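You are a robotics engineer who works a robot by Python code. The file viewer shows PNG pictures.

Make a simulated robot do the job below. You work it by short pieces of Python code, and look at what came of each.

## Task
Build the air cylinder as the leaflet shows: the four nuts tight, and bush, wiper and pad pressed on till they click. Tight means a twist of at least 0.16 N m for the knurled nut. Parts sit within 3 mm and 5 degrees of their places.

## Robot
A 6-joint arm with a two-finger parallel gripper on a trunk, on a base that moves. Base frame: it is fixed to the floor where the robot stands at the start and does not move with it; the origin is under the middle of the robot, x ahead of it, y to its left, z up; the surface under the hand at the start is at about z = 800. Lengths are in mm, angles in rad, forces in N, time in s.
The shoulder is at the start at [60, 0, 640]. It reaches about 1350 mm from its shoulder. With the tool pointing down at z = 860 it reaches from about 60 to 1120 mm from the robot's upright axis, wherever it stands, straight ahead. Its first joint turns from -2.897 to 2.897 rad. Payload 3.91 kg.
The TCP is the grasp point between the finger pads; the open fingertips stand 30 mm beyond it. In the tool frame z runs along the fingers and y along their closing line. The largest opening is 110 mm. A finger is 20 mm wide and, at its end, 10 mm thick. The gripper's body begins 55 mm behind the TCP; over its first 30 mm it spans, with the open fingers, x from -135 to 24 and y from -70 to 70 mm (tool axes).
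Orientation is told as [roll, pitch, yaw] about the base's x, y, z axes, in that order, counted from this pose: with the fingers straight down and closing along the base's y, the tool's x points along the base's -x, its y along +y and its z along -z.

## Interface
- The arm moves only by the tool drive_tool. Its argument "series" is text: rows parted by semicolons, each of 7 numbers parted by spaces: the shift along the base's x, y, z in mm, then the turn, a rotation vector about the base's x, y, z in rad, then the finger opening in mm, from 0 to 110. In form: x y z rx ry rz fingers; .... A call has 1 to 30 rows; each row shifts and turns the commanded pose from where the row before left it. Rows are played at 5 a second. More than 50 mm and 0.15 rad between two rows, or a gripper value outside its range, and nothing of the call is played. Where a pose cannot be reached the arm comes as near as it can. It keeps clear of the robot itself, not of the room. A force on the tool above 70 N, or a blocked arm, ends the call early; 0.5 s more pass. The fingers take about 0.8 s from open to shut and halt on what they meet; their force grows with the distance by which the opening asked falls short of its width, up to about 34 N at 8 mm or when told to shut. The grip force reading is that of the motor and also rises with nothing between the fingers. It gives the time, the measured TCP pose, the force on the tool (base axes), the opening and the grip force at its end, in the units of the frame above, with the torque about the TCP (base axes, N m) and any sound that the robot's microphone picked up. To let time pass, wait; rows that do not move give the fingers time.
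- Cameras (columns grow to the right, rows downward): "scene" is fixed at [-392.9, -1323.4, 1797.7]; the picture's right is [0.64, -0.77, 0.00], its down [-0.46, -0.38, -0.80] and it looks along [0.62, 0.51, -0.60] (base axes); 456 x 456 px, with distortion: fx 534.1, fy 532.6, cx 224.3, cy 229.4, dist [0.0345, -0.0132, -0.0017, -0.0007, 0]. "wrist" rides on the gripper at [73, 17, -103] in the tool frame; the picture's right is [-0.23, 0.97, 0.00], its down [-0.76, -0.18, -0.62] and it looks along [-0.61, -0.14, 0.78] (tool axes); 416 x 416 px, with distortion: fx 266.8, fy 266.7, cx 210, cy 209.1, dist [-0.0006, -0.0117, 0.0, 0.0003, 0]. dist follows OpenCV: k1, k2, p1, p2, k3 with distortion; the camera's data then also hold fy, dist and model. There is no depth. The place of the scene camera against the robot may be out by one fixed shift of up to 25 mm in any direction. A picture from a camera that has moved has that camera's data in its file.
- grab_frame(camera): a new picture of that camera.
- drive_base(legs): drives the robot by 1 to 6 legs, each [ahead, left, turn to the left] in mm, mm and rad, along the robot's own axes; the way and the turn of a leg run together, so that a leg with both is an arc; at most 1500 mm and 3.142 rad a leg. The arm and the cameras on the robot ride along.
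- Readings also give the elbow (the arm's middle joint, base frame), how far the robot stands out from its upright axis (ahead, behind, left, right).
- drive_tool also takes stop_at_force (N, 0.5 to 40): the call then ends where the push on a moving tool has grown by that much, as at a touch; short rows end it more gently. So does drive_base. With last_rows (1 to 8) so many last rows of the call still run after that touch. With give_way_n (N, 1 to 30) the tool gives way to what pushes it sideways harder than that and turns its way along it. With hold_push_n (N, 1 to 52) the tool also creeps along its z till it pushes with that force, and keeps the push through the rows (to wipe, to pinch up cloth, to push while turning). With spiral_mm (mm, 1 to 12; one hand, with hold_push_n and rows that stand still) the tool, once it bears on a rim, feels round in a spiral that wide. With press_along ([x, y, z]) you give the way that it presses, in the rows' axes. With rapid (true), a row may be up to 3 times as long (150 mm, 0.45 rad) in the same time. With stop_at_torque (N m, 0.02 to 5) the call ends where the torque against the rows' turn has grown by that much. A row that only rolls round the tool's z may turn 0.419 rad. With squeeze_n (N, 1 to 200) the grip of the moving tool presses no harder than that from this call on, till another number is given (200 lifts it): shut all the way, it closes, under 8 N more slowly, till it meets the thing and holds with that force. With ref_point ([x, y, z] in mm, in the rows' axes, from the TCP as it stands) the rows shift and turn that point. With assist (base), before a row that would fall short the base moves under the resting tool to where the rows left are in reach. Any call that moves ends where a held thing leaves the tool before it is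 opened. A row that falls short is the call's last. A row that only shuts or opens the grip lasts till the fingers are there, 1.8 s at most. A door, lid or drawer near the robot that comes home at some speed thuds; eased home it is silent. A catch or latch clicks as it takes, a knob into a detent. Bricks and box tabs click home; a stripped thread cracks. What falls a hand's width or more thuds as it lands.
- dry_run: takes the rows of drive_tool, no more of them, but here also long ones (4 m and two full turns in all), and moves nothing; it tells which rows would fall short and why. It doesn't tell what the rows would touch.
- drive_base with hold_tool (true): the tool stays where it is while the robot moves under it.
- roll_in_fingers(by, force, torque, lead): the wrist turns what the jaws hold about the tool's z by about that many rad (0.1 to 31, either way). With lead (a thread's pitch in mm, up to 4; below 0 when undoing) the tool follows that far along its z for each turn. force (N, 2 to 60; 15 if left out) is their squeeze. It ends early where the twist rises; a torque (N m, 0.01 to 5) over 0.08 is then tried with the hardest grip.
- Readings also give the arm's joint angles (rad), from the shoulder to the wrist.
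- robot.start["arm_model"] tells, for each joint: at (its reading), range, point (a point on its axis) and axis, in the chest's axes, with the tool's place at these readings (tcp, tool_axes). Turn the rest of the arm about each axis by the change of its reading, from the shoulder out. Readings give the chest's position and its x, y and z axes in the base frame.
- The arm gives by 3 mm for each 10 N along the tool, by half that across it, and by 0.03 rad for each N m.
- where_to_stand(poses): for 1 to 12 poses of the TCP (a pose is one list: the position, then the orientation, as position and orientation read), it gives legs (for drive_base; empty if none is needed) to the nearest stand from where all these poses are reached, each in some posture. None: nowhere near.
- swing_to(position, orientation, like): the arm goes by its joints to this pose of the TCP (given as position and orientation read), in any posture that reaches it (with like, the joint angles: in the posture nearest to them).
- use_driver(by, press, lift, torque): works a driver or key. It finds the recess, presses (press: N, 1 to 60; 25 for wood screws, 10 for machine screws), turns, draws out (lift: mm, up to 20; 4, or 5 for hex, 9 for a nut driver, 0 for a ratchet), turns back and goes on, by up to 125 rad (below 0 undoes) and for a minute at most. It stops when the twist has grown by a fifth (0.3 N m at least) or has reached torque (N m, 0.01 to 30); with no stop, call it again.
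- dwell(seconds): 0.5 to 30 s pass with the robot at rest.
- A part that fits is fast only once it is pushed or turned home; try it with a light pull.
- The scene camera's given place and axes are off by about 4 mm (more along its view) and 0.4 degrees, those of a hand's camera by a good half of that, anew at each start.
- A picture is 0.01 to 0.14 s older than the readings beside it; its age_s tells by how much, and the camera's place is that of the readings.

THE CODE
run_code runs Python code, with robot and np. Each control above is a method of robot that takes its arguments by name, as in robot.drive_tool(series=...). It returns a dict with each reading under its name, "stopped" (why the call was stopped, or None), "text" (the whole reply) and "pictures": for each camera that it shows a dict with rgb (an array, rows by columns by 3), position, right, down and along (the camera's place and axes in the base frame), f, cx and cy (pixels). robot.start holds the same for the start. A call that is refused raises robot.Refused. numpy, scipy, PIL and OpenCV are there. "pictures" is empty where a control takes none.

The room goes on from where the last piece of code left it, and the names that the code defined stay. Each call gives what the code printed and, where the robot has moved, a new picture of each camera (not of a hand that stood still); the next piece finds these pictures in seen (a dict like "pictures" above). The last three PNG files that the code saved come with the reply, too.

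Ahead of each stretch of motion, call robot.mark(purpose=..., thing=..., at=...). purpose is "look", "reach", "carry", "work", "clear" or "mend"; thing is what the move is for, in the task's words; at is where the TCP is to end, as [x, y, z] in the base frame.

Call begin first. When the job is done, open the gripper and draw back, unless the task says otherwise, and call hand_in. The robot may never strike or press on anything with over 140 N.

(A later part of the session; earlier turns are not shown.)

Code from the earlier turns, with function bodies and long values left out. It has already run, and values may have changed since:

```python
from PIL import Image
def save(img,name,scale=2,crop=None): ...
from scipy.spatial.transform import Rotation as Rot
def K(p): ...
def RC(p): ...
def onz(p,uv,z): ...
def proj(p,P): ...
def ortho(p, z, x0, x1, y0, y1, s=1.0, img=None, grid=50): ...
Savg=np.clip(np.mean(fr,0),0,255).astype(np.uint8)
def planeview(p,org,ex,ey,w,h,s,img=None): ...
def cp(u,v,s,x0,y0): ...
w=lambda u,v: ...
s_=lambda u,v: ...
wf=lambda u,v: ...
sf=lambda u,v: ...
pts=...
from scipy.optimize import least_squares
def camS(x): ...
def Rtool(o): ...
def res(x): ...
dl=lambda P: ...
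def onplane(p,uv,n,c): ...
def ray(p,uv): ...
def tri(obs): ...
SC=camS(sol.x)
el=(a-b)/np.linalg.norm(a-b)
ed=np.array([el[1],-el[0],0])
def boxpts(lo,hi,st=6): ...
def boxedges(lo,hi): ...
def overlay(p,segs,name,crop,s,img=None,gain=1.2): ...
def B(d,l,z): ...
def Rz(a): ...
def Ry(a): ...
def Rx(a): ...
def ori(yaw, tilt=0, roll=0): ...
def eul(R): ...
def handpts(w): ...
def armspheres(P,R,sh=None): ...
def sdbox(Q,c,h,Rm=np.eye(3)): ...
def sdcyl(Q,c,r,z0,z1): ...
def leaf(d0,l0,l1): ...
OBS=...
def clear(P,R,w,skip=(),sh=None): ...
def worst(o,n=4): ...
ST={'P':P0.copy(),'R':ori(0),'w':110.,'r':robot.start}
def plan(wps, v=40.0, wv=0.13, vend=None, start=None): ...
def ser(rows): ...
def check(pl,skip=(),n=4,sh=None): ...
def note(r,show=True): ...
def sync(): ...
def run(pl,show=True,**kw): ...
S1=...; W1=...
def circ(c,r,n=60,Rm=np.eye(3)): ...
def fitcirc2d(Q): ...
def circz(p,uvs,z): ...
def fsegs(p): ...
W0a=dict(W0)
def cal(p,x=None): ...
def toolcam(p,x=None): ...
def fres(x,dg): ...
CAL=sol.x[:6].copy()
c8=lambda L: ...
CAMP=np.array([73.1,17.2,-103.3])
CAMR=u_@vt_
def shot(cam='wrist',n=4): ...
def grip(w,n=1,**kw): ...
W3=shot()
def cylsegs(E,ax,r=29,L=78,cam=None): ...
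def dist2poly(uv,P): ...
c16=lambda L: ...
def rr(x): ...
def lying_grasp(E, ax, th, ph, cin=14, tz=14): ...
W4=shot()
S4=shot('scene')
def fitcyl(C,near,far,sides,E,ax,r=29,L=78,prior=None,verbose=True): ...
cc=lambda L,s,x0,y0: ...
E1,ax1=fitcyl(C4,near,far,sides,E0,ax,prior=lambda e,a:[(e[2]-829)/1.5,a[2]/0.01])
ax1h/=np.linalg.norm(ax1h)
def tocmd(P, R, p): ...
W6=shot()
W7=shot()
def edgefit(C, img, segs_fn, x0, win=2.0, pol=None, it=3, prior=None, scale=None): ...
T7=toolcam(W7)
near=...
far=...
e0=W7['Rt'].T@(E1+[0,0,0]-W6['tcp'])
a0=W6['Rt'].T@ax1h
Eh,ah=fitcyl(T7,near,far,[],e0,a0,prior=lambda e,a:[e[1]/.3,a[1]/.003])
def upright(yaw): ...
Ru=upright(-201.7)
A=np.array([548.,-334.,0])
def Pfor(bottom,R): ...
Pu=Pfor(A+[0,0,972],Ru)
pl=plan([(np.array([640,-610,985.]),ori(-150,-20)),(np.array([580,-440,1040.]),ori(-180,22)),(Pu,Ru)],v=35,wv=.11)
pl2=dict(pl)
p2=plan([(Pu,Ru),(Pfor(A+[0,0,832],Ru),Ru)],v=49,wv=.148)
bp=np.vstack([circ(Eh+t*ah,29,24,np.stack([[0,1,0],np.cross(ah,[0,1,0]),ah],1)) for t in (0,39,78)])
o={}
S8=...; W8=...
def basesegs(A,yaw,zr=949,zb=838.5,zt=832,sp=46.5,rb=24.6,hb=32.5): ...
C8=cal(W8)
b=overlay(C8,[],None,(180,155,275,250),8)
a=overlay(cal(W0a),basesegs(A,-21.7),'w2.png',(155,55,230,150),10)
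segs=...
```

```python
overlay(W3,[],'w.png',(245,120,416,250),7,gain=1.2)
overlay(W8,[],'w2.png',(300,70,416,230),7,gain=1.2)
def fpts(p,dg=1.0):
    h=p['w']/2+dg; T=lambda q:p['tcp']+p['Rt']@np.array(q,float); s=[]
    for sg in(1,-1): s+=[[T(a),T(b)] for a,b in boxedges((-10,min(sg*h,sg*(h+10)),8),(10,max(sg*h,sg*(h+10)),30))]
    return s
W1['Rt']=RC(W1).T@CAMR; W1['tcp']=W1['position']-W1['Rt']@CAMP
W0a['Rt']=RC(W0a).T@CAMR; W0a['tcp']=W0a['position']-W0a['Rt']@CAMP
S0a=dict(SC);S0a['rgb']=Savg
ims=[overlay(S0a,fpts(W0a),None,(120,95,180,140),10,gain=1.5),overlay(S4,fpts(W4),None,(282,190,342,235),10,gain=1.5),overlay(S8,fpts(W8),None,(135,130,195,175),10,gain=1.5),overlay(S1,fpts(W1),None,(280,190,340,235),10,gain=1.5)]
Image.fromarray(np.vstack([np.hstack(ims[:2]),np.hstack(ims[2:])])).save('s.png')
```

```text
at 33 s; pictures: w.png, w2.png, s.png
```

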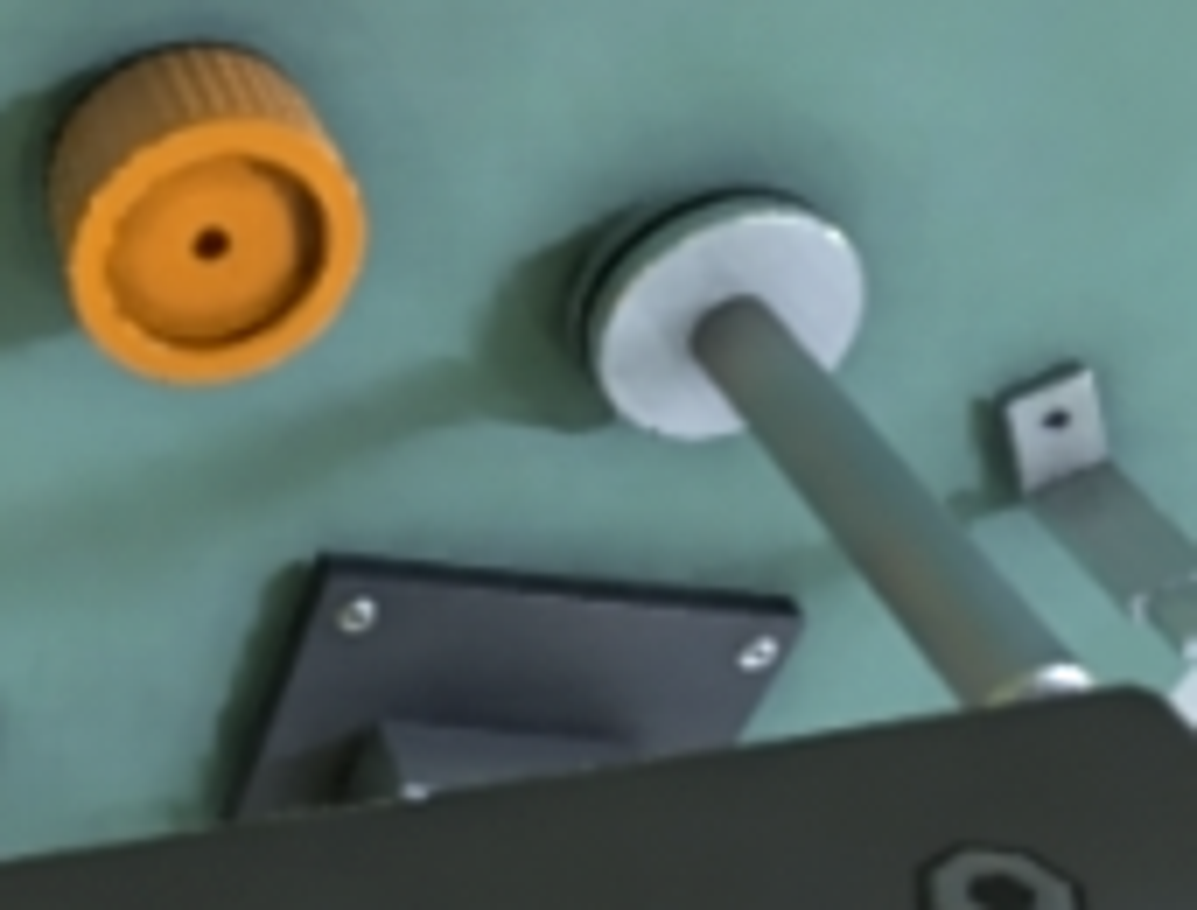

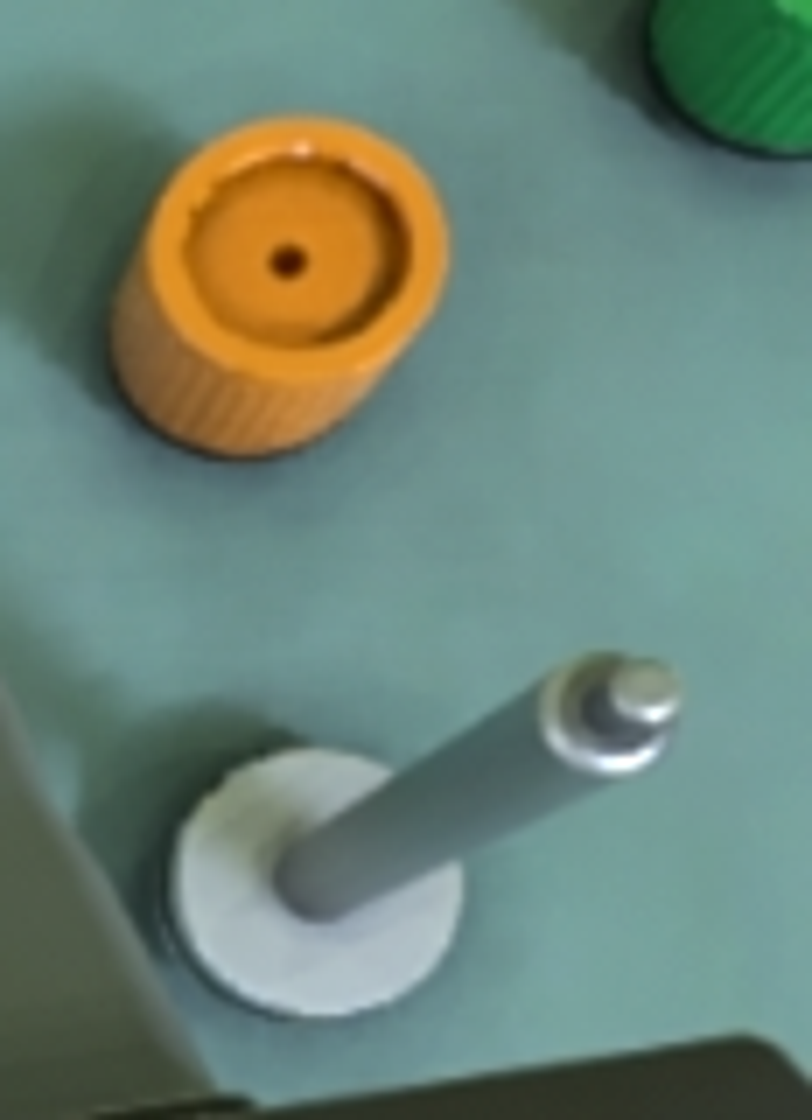

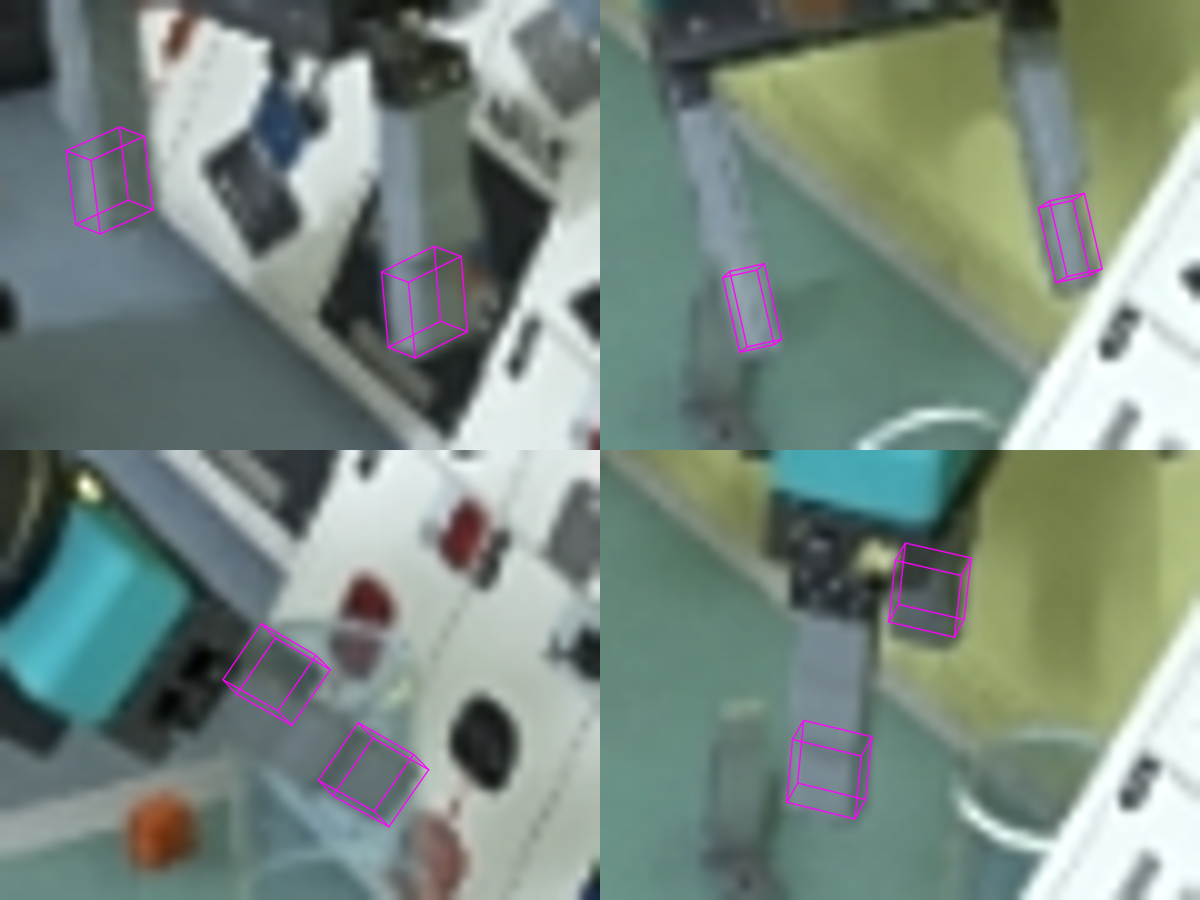

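```python
VIEWS={'W0':W0a,'W1':W1,'W3':W3,'W8':W8}
OB=[]  # (view, landmark, uv, sigma)
for k,(a,b) in pts.items():
    if k=='tubetop': continue
    OB+=[('W0',k,a,.5),('S',k,b,.6)]
w3=lambda u,v:cp(u,v,7,245,120); w8=lambda u,v:cp(u,v,7,300,70); w8b=lambda u,v:cp(u,v,8,180,155); w0b=lambda u,v:cp(u,v,10,155,55)
OB+=[('W3','orange',w3(211,243),.3),('W3','green',cp(832,189,4,60,0),.3),('W3','scrBR',w3(357,613),.5),('W3','scrFR',w3(758,653),.5),('W3','br2',cp(230,206,4,60,0),.3),('W1','br2',wf(482,399),.3),('S','br2',cp(232,453,16,280,205),.5),
('W3','br1',w3(1056,418),.3),('W0','br1',wf(287,31),.4),('W3','disc',w3(731,321),.5),('W8','disc',w8(318,881),.5),('W0','disc',wf(260,187),.6),('S','disc',s_(640,872),.7),
('W8','orange',w8(287,262),.3),('W8','pistontop',w8(645,686),.4),('W8','leafBR',cp(640,262,6,130,90),.7),('W8','scrBL',w8b(62,298),.6),
('W8','rodBL',w8b(112,180),.8),('W8','rodBR',w8b(533,85),.8),('W8','rodFR',w8b(613,510),.4),('W8','rodFL',w8b(166,600),.7),('W8','boss',w8b(437,474),.5),
('W8','blkFL',w8b(270,702),.5),('W8','blkFR',w8b(672,638),.5),('W0','blkFR',w0b(186,117),.6),('W0','blkFL',w0b(610,186),.6),('W0','blkBR',w0b(158,542),.6),('W0','blkBL',w0b(546,603),.6),('S','blkFR',s_(338,622),.7),('S','blkFL',s_(230,505),.7),('S','blkBR',s_(562,555),.7)]
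FS=[(W0a,(10,-66,30),cp(415,358,10,120,95),.8),(W4,(0,-46,30),cp(762-600,352,10,282,190),.9),(W4,(0,46,30),cp(1078-600,286,10,282,190),.9),(W1,(0,54,30),cp(824-600,818-450,10,280,190),.9)]
def BA(verbose=True):
    global CAL,SC,LM,BP,DP
    free=sorted({o[1] for o in OB if not o[1][:3] in('rod','blk','bos')}); vn=list(VIEWS)
    def getcam(v,x):
        if v=='S': return camS(x[7:13])
        i=21+6*vn.index(v); p=dict(VIEWS[v]); d=x[i:i+6]; Rr=Rot.from_rotvec(d[3:]).as_matrix()
        p['position']=p['tcp']+d[:3]+Rr@(p['position']-p['tcp']); p['right'],p['down'],p['along']=RC(p)@Rr.T
        return cal(p,x[:6])
    def lm(k,x):
        ax_,ay,yaw,zr,zb,zt,sp,hb=x[13:21]
        if k=='boss': return np.array([ax_,ay,zb])
        if k[:3] in('rod','blk'):
            i=-1 if k[3]=='F' else 1; j=1 if k[4]=='L' else -1; h=sp/2 if k[0]=='r' else hb
            return np.array([ax_,ay,zr if k[0]=='r' else zt])+Rz(yaw)@np.array([i*h,j*h,0])
        i=21+6*len(vn)+3*free.index(k); return x[i:i+3]
    x0=np.r_[CAL,1.,-6,1.8,-5.3,.006,.007,-.011,548,-334,np.radians(-21.7),949,838,832,46.5,32.5,np.zeros(6*len(vn))]
    for k in free: x0=np.r_[x0,tri([(SC if v=='S' else cal(VIEWS[v]),uv) for v,kk,uv,s in OB if kk==k])[0]]
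    def rr(x):
        cams={v:getcam(v,x) for v in vn+['S']}
        r=[(proj(cams[v],lm(k,x))[0]-uv)/s for v,k,uv,s in OB]
        r+=[(proj(cams['S'],p['tcp']+p['Rt']@np.array(q,float))[0]-uv)/s for p,q,uv,s in FS]
        d=x[21:21+6*len(vn)].reshape(-1,6)
        return np.r_[np.concatenate(r),fres(x[:6],x[6]),x[:3]/1.7,x[3:6]/.003,x[6]/.7,x[7:10]/14,x[10:13]/.006,(d[:,:3]/.8).ravel(),(d[:,3:]/.002).ravel()]
    sc=np.ones(len(x0)); sc[3:6]=sc[10:13]=.002; sc[15]=.01
    for i in range(len(vn)): sc[24+6*i:27+6*i]=.002
    s=least_squares(rr,x0,x_scale=sc,loss='soft_l1'); x=s.x
    CAL=x[:6].copy(); SC=camS(x[7:13]); LM={k:lm(k,x) for k in {o[1] for o in OB}}; BP=x[13:21].copy(); DP={v:getcam(v,x) for v in vn}
    sd=np.sqrt(np.diag(np.linalg.inv(s.jac.T@s.jac)))
    print('cost',s.cost,'CAL',x[:7].round(4),'\nS',x[7:13].round(4),'\nbase',BP.round(2),np.degrees(BP[2]).round(2),'sd',sd[13:21].round(2))
    print(x[21:21+6*len(vn)].reshape(-1,6).round(4))
    if verbose:
        for k in free: print(k,LM[k].round(1),end='; ')
        for i,o in enumerate(OB):
            if np.abs(s.fun[2*i:2*i+2]).max()>2: print('\nbad',o[:2],s.fun[2*i:2*i+2].round(1))
np.set_printoptions(suppress=True,linewidth=160)
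BA()
```

```text
cost 29.913205487145774 CAL [ 0.338  -0.0269 -1.3759  0.001  -0.005   0.0067  1.0488] 
S [-0.6209 -3.59   -6.986   0.0035  0.0032 -0.0031] 
base [ 549.43 -334.     -0.37  948.23  835.59  832.32   46.88   31.96] -21.22 sd [0.92 0.81 0.01 1.66 3.04 2.15 0.45 0.31]
[[ 0.4231 -0.6779  0.1847 -0.001  -0.0006  0.0007]
 [-0.044  -0.2369 -0.1257 -0.0002  0.     -0.    ]
 [ 0.0459  0.8777 -0.0712  0.0008  0.0001  0.0005]
 [-1.4768  0.6295 -0.1007 -0.0001  0.0003 -0.0025]]
br1 [ 426.3 -418.4  803.5]; br2 [ 739.1 -665.7  803.9]; bush [ 581.1 -210.5  822.4]; disc [ 497.7 -466.4  814.3]; green [ 589.3 -634.5  835.4]; leafBR [ 653.  -397.4  802.3]; nutA [546.2 -20.4 817.7]; nutB [619.5 -46.6 818.8]; orange [ 594.5 -518.9  833.5]; pistontop [ 498.4 -467.4  931.3]; scrBL [ 615.  -293.9  807.2]; scrBR [ 570.  -408.5  809.3]; scrFL [ 528.9 -260.3  807.7]; scrFR [ 484.2 -374.3  809.5];
at 33 s; pictures: none, as the robot has not moved
```

```python
A=np.array([BP[0],BP[1],0]); AY=np.degrees(BP[2])
D8=DP['W8']
def barrel_segs(x,L):
    e=x[:3]; a=np.array([x[3],x[4],-1.]);a/=np.linalg.norm(a); u=np.cross(a,[0,1,0]);u/=np.linalg.norm(u);Rm=np.stack([u,np.cross(a,u),a],1)
    return [circ(e,29,48,Rm),circ(e+L*a,29,48,Rm)]
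near=cc([(80,480),(105,345),(200,210),(330,128),(460,105),(600,135),(720,228),(785,345),(803,450),(775,575),(690,708),(560,798),(420,822),(200,745),(110,610)],6,130,90)
far=[w8b(*q) for q in [(350,31),(240,50),(130,135),(55,250),(31,360),(60,490),(470,68),(450,622),(360,640),(560,555),(635,420)]]
for L in (74,76,78):
    e,a=fitcyl(D8,near,far,[],W8['tcp']+W8['Rt']@Eh,W8['Rt']@ah,L=L); print(L,'bottom',(e+L*a).round(2))
e,a=fitcyl(D8,near,far,[],W8['tcp']+W8['Rt']@Eh,W8['Rt']@ah,L=76)
overlay(D8,cylsegs(e,a,L=76)+basesegs(A,AY,BP[3],BP[4],BP[5],BP[6],24.5,BP[7]),'w.png',(135,100,275,250),8);
```

```text
[ 545.44 -332.7  1051.47] [-0.0167 -0.0007 -0.9999] rms px 0.62
74 bottom [ 544.21 -332.76  977.48]
[ 545.39 -332.7  1051.51] [-0.01    0.0001 -1.    ] rms px 0.57
76 bottom [ 544.63 -332.7   975.52]
[ 545.34 -332.7  1051.56] [-0.0036  0.0008 -1.    ] rms px 0.61
78 bottom [ 545.06 -332.64  973.57]
[ 545.39 -332.7  1051.51] [-0.01    0.0001 -1.    ] rms px 0.57
at 33 s; pictures: w.png
```

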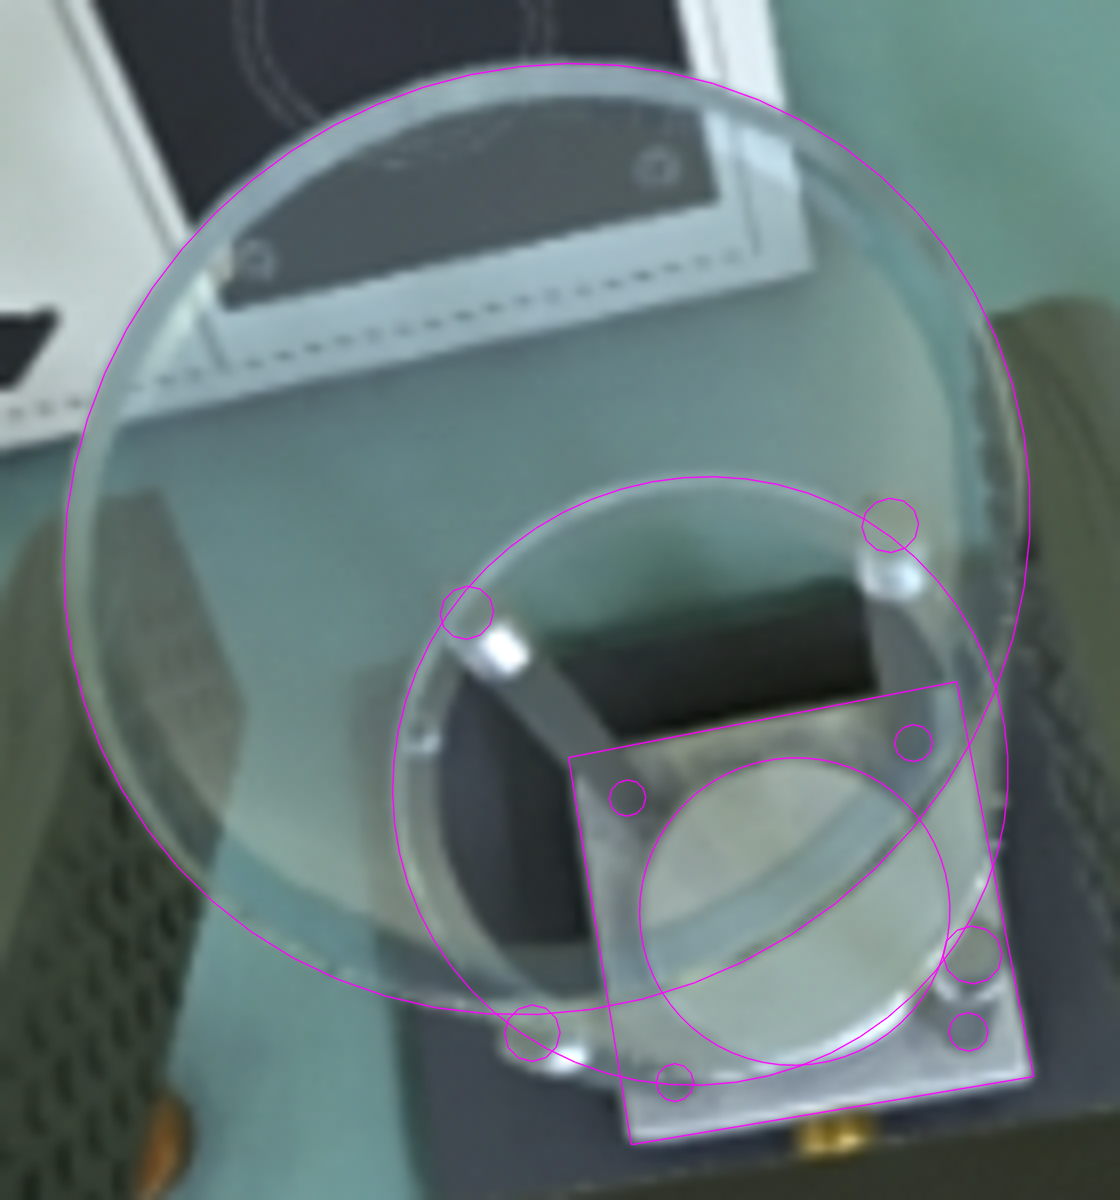

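```python
robot.mark(purpose='carry',thing='barrel',at=(W8['tcp']+[4.7,-1.3,-21]).tolist())
pl=plan([(ST['P']+[4.7,-1.3,-21],Rz(0.006)@ST['R'])],v=8)
r=run(pl)
W9=shot(); C9=cal(W9)
a=overlay(C9,basesegs(A,AY,BP[3],BP[4],BP[5],BP[6],24.5,BP[7]),None,(175,150,275,250),7.5);b=overlay(C9,[],None,(175,150,275,250),7.5); Image.fromarray(np.hstack([a,b])).save('w.png')
```

```text
t 33.9 P [537.7, -328.3, 1025.0] o [0.003, 0.836, 2.772] F [0.3, 0.1, 0.0] M [0.04, -0.01, 0.0] w 55.3 g 34.2 | stop: None {"joints allow a turn about the tool's z of": [0.349, -5.585]}
   meas-cmd [-1.53  1.43  1.63] [-0.0044 -0.0057  0.0009]
   cam-tcp [ 536.76 -326.73 1023.79] minus cmd [-2.47  3.01  0.42] minus reading [-0.94  1.57 -1.21] rot [-0.0045 -0.0062  0.0019]
at 34 s; pictures: scene, wrist, w.png
```

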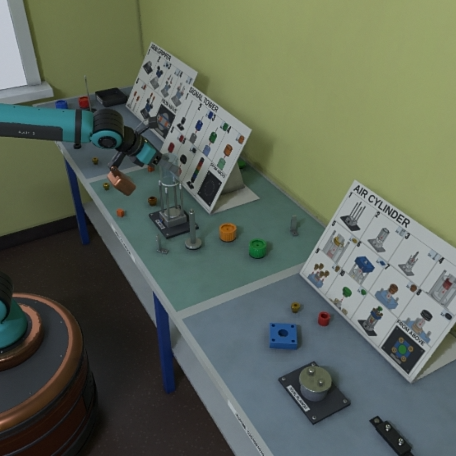

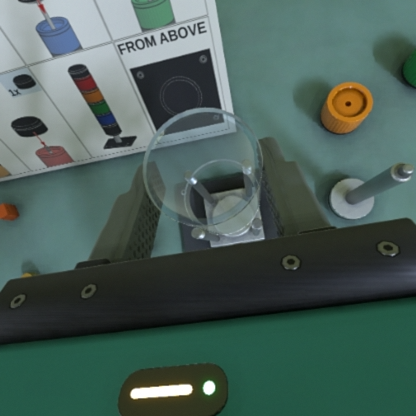

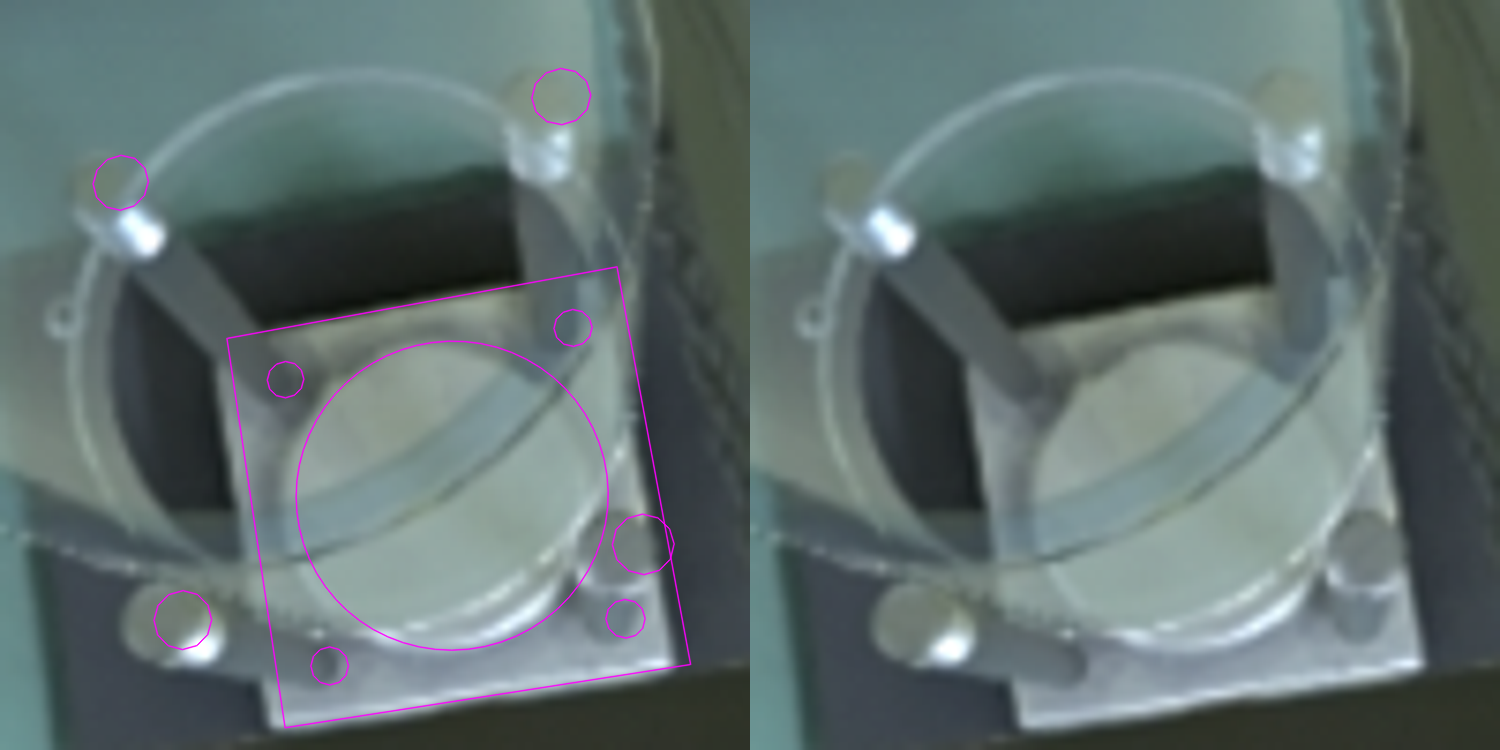

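```python
robot.mark(purpose='carry',thing='barrel',at=(W9['tcp']+[0,0,-121]).tolist())
c=0.5*el+0.3*ed
rows=[[c[0],c[1],-2,0,0,0,0]]+[[0,0,-3,0,0,0,0]]*4+[[0,0,-5,0,0,0,0]]*3
r=run(rows,stop_at_force=5)
W10=shot(); overlay(W10,[],'w.png',(130,90,300,260),6);
```

```text
t 36.0 P [538.7, -328.2, 996.8] o [0.003, 0.836, 2.772] F [0.7, 0.1, -0.1] M [-0.03, 0.01, 0.0] w 55.3 g 34.0 | stop: None {"joints allow a turn about the tool's z of": [0.349, -5.585]}
   meas-cmd [-1.    1.18  2.43] [-0.0044 -0.0057  0.0009]
   cam-tcp [ 538.42 -328.55  996.78] minus cmd [-1.28  0.83  2.41] minus reading [-0.28 -0.35 -0.02] rot [-0.0044 -0.0058  0.0008]
at 36 s; pictures: scene, wrist, w.png
```

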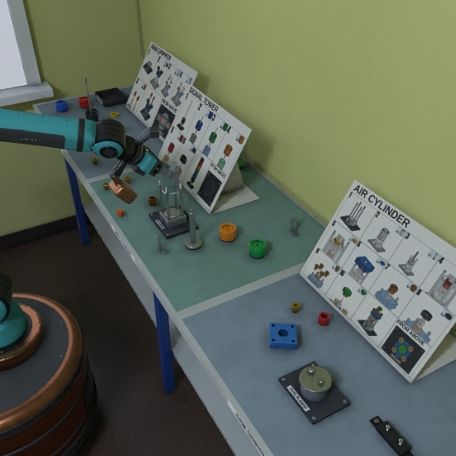

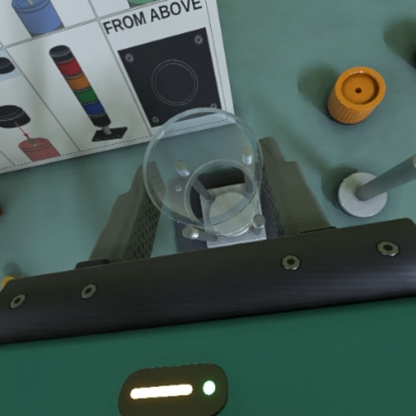

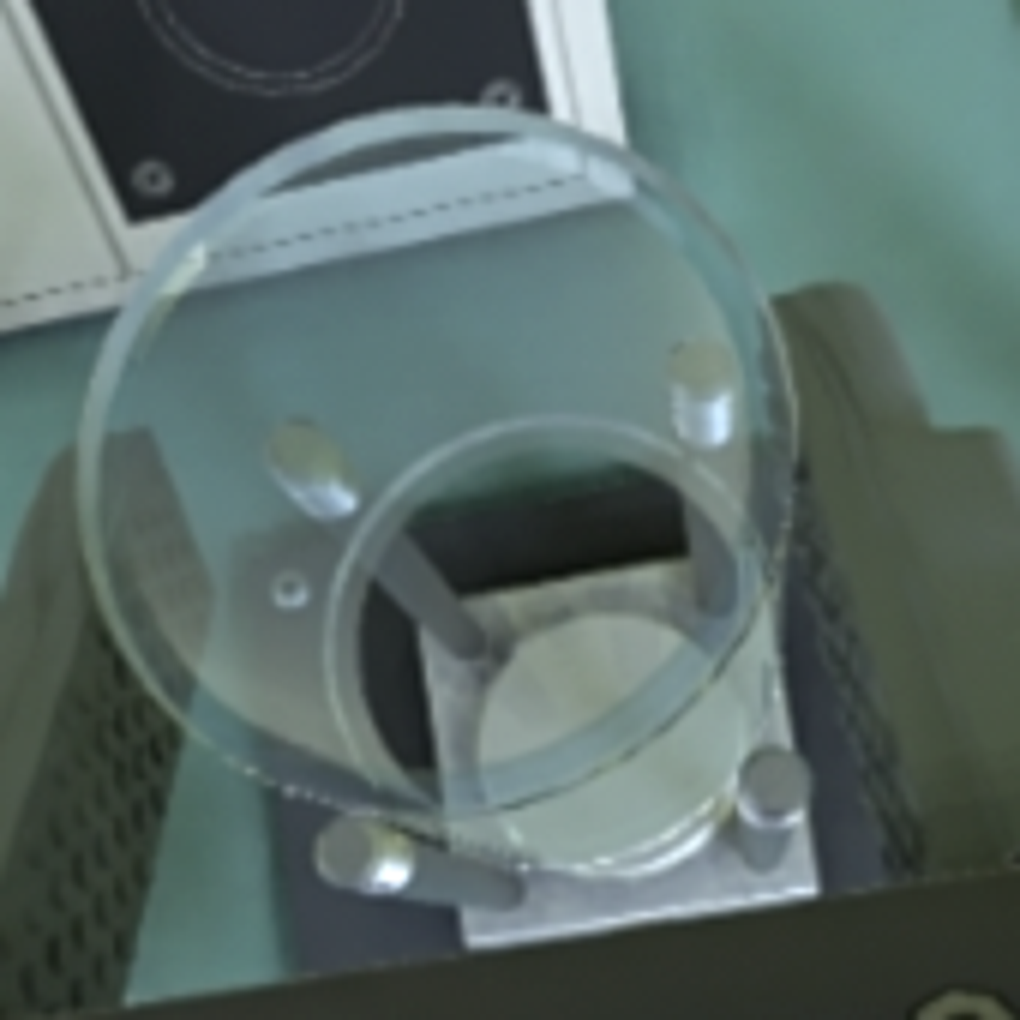

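```python
rows=[[0,0,-5,0,0,0,0]]*16+[[0,0,-3,0,0,0,0]]*2+[[0,0,-2,0,0,0,0]]*7
r=run(rows,stop_at_force=6)
W11=shot(); overlay(W11,[],'w.png',(110,80,310,280),5);
S11=shot('scene'); save(np.clip(S11['rgb']*1.3,0,255).astype(np.uint8),'s.png',8,(100,140,220,260))
```

```text
t 41.1 P [537.1, -328.3, 907.0] o [-0.003, 0.834, 2.765] F [-0.1, -0.3, 1.9] M [-0.04, 0.0, 0.01] w 55.3 g 33.7 | stop: stopped in row 23: the force on the tool changed by as much as was asked; the commanded pose now lies on the row's line, as far along as the tool got {"joints allow a turn about the tool's z of": [0.698, -5.236], 'stopped in row 23': "the force on the tool changed by as much as was asked; the commanded pose now lies on the row's line, as far along as the tool got"}
   meas-cmd [0. 0. 0.] [0. 0. 0.]
   cam-tcp [ 537.61 -327.65  905.75] minus cmd [ 0.51  0.65 -1.25] minus reading [ 0.51  0.65 -1.25] rot [-0.0009 -0.0022  0.0044]
at 41 s; pictures: scene, wrist, w.png, s.png
```

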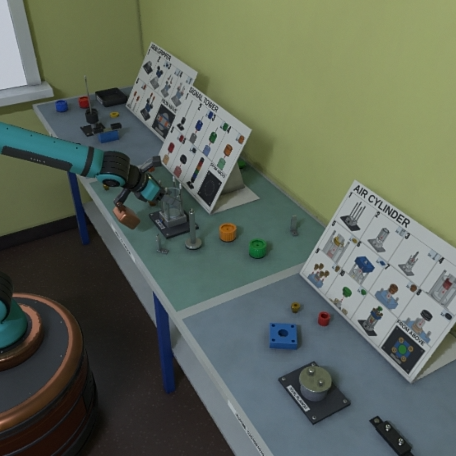

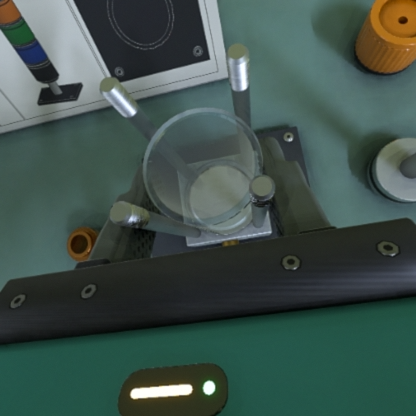

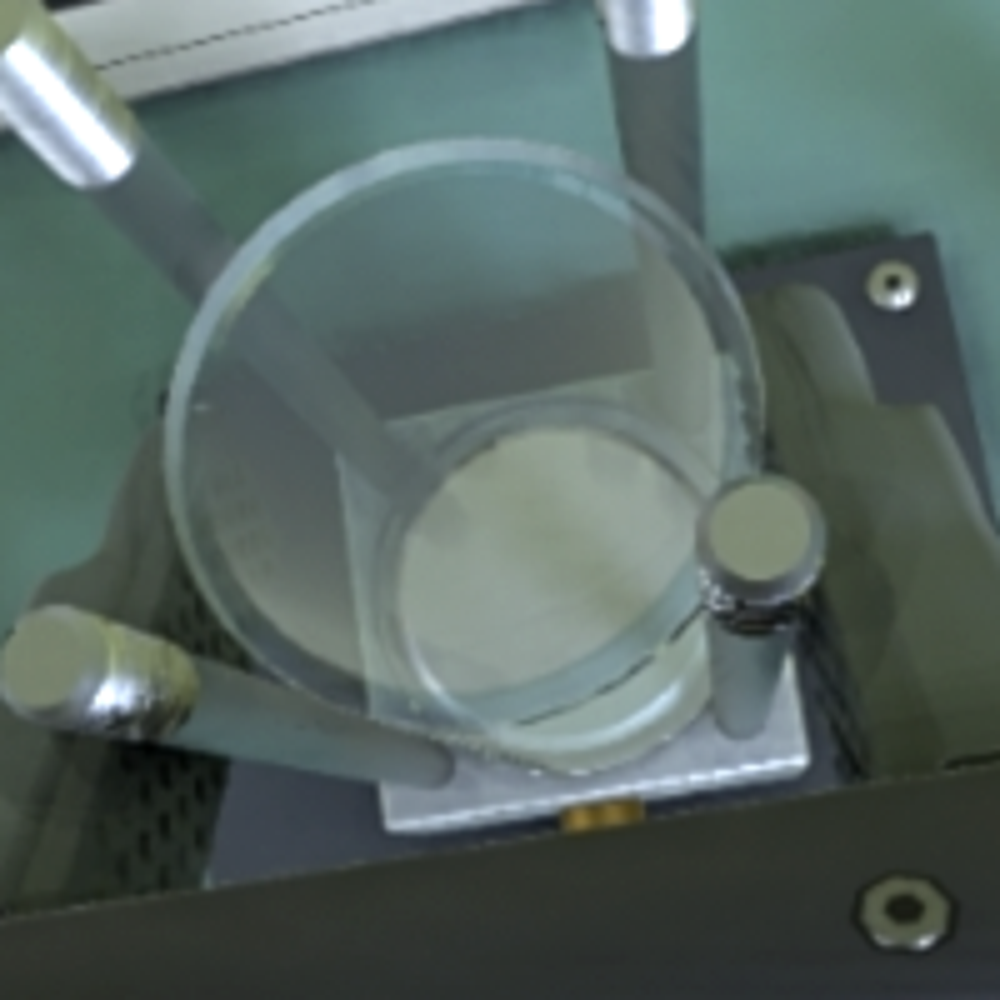

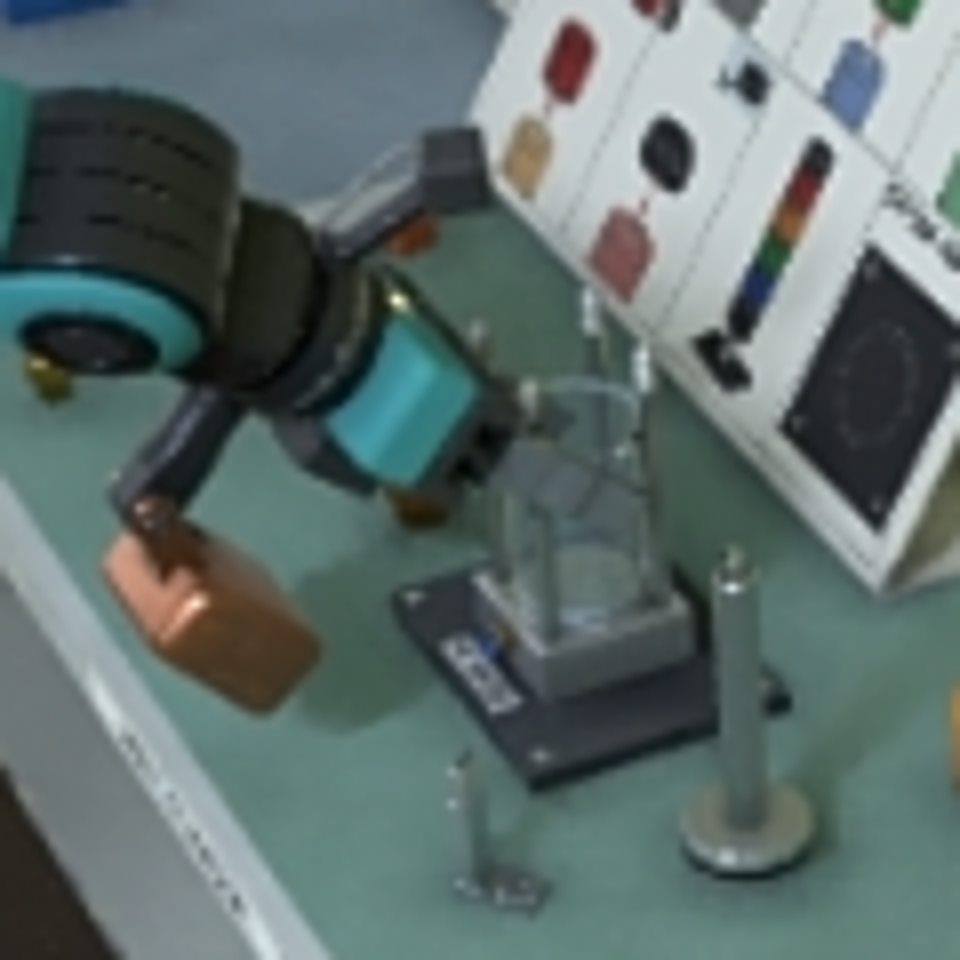

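```python
robot.mark(purpose='clear',thing='barrel',at=(ST['P']-ST['R'][:,2]*70).tolist())
r=grip(72)
W12=shot()
a=overlay(W11,[],None,(135,100,275,250),5);b=overlay(W12,[],None,(135,100,275,250),5); Image.fromarray(np.hstack([a,b])).save('w0.png')
G=ST['P'].copy();Rg=ST['R'].copy(); YW=AY-90; RV=ori(YW)
pis=np.array([498.2,-467.0,931.])
OBS['piston']=lambda Q:np.minimum(sdcyl(Q,pis,9,800,933),sdcyl(Q,pis,25,800,815))
def rods(Q): return np.min([sdcyl(Q,A+Rz(BP[2])@np.array([i*23.4,j*23.4,0]),4,830,949) for i in(-1,1) for j in(-1,1)],0)
OBS['assy']=lambda Q:np.minimum(rods(Q),sdcyl(Q,A,29,800,911))
pl=plan([(G-Rg[:,2]*45+[0,0,8],Rg,72),(G-Rg[:,2]*75+[0,0,35],ori(-197,40),68),(np.array([480,-400,1005.]),ori(-150,18),50),(pis+[0,0,50],RV,40)],v=[22,30,35,35],wv=.14)
m=check(pl)
if m>4:
    robot.mark(purpose='reach',thing='piston rod',at=pl['Q'][-1].tolist())
    r=run(pl)
    W13=shot(); C13=cal(W13); overlay(C13,[circ(pis,4),circ(pis-[0,0,9],8),circ([pis[0],pis[1],814],24.5)],'w.png',(130,30,300,230),5)
    S13=shot('scene',8); overlay(S13,[circ(A+[0,0,910],29)],'s.png',(135,160,215,255),10,gain=1.3)
```

```text
t 41.6 P [536.6, -328.6, 906.6] o [-0.004, 0.833, 2.767] F [0.2, 0.1, 0.2] M [0.02, 0.02, 0.0] w 72.4 g 0.0 | stop: None {'mean force': [-0.16, -0.52, 0.66], "joints allow a turn about the tool's z of": [0.698, -5.236]}
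   meas-cmd [-0.5 -0.3 -0.4] [0.001  0.0007 0.0027]
   cam-tcp [ 537.05 -327.96  905.31] minus cmd [-0.05  0.34 -1.69] minus reading [ 0.45  0.64 -1.29] rot [-0.0002 -0.0009  0.0046]
17 rows; clear [('assy/fing', 6.2), ('piston/fing', 21.1), ('assy/body', 26.5), ('table/box', 45.9)]
t 45.4 P [498.5, -465.8, 979.2] o [-0.006, 0.003, -1.941] F [0.2, -0.2, 0.2] M [0.01, 0.02, 0.01] w 40.1 g 0.0 | stop: None {"joints allow a turn about the tool's z of": [1.745, -4.014]}
   meas-cmd [ 0.3  1.2 -1.8] [0.005  0.0045 0.0002]
   cam-tcp [ 498.   -467.31  979.06] minus cmd [-0.2  -0.31 -1.94] minus reading [-0.5  -1.51 -0.14] rot [0.0043 0.0054 0.001 ]
at 45 s; pictures: scene, wrist, w0.png, w.png, s.png
```

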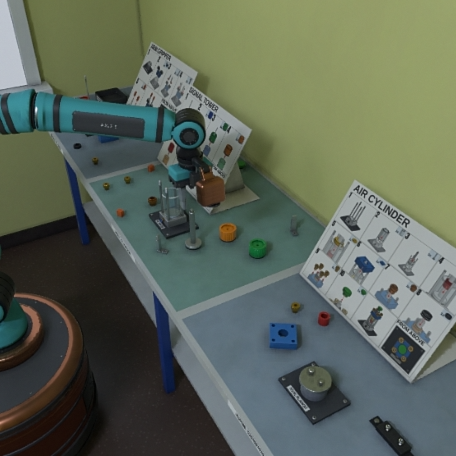

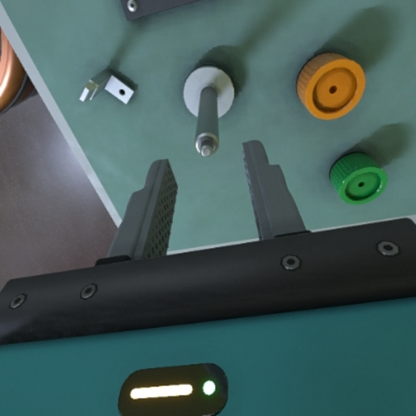

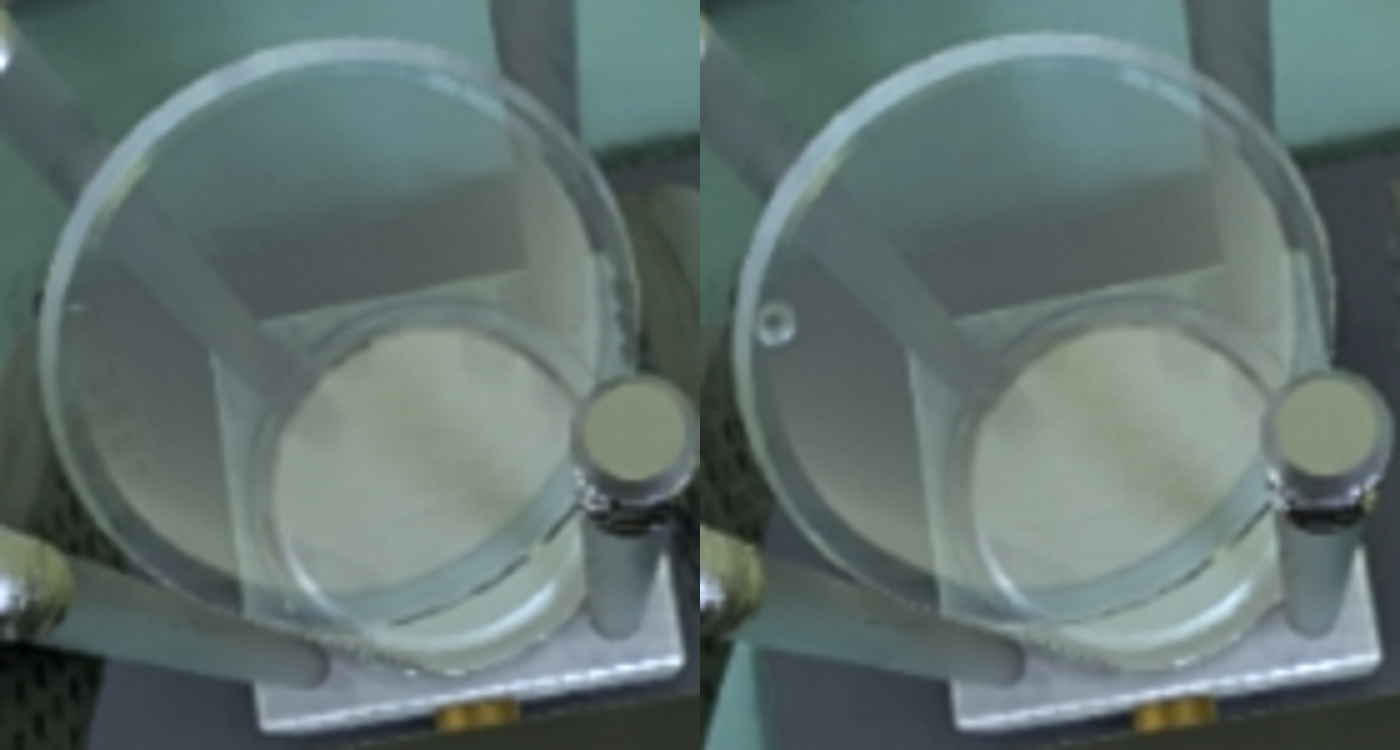

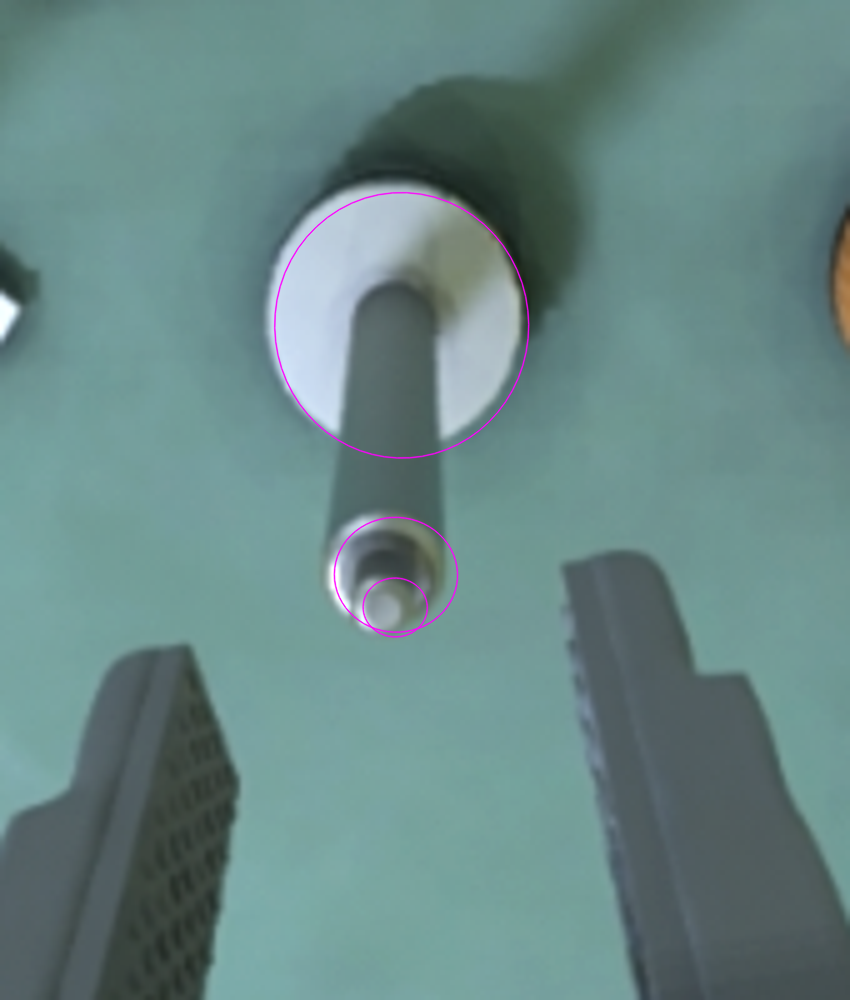

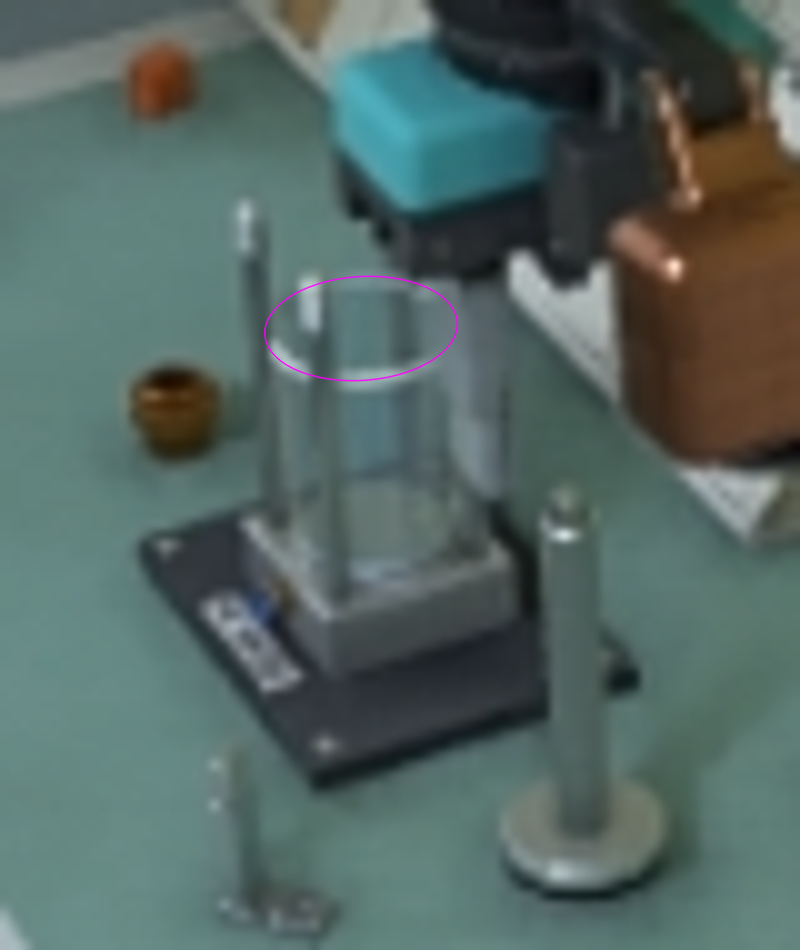

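```python
_hp=handpts
def handpts(w):
    P=_hp(w); P['body']=np.vstack([P['body'],boxpts((-46,-25,-112),(-24,25,-60))]); return P
c5=lambda u,v:cp(u,v,5,130,30)
print(onz(C13,c5(383,608),931),onz(C13,c5(384,572),922),onz(C13,c5(394,312),814))
q=onz(C13,c5(384,572),922)
Pg=np.array([q[0],q[1]+0.3,915.]); Pc,Rc=tocmd(Pg,RV,W13)
robot.mark(purpose='reach',thing='piston rod',at=Pg.tolist())
r=run(plan([(Pc,Rc,30)],v=22))
W14=shot()
r=grip(0)
W15=shot()
a=overlay(W14,[],None,(150,70,270,250),5);b=overlay(W15,[],None,(150,70,270,250),5); Image.fromarray(np.hstack([a,b])).save('w.png')
```

```text
[ 496.92555067 -466.16915454  931.        ] [ 497.25700479 -465.63009543  922.        ] [ 499.13129832 -462.98047473  814.        ]
t 47.3 P [498.2, -464.2, 915.2] o [0.007, -0.005, -1.939] F [0.2, -0.5, 0.2] M [-0.01, 0.0, -0.04] w 29.5 g 0.0 | stop: None {"joints allow a turn about the tool's z of": [1.745, -4.014]}
   meas-cmd [ 0.75  0.82 -1.74] [-0.0029  0.0007  0.0032]
   cam-tcp [ 498.1  -464.9   914.39] minus cmd [ 0.65  0.12 -2.54] minus reading [-0.1  -0.7  -0.81] rot [-0.0007  0.0026  0.0026]
t 47.9 P [498.5, -464.3, 915.2] o [0.005, -0.005, -1.939] F [-0.7, 0.3, 0.0] M [0.02, 0.1, -0.02] w 15.3 g 34.0 | stop: None {'mean force': [-0.38, 0.12, 0.08], "joints allow a turn about the tool's z of": [1.745, -4.014]}
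   meas-cmd [ 1.05  0.72 -1.74] [-0.0021  0.0026  0.0032]
   cam-tcp [ 498.3  -464.87  914.35] minus cmd [ 0.85  0.15 -2.58] minus reading [-0.2  -0.57 -0.85] rot [-0.0004  0.0044  0.0024]
at 48 s; pictures: scene, wrist, w.png
```

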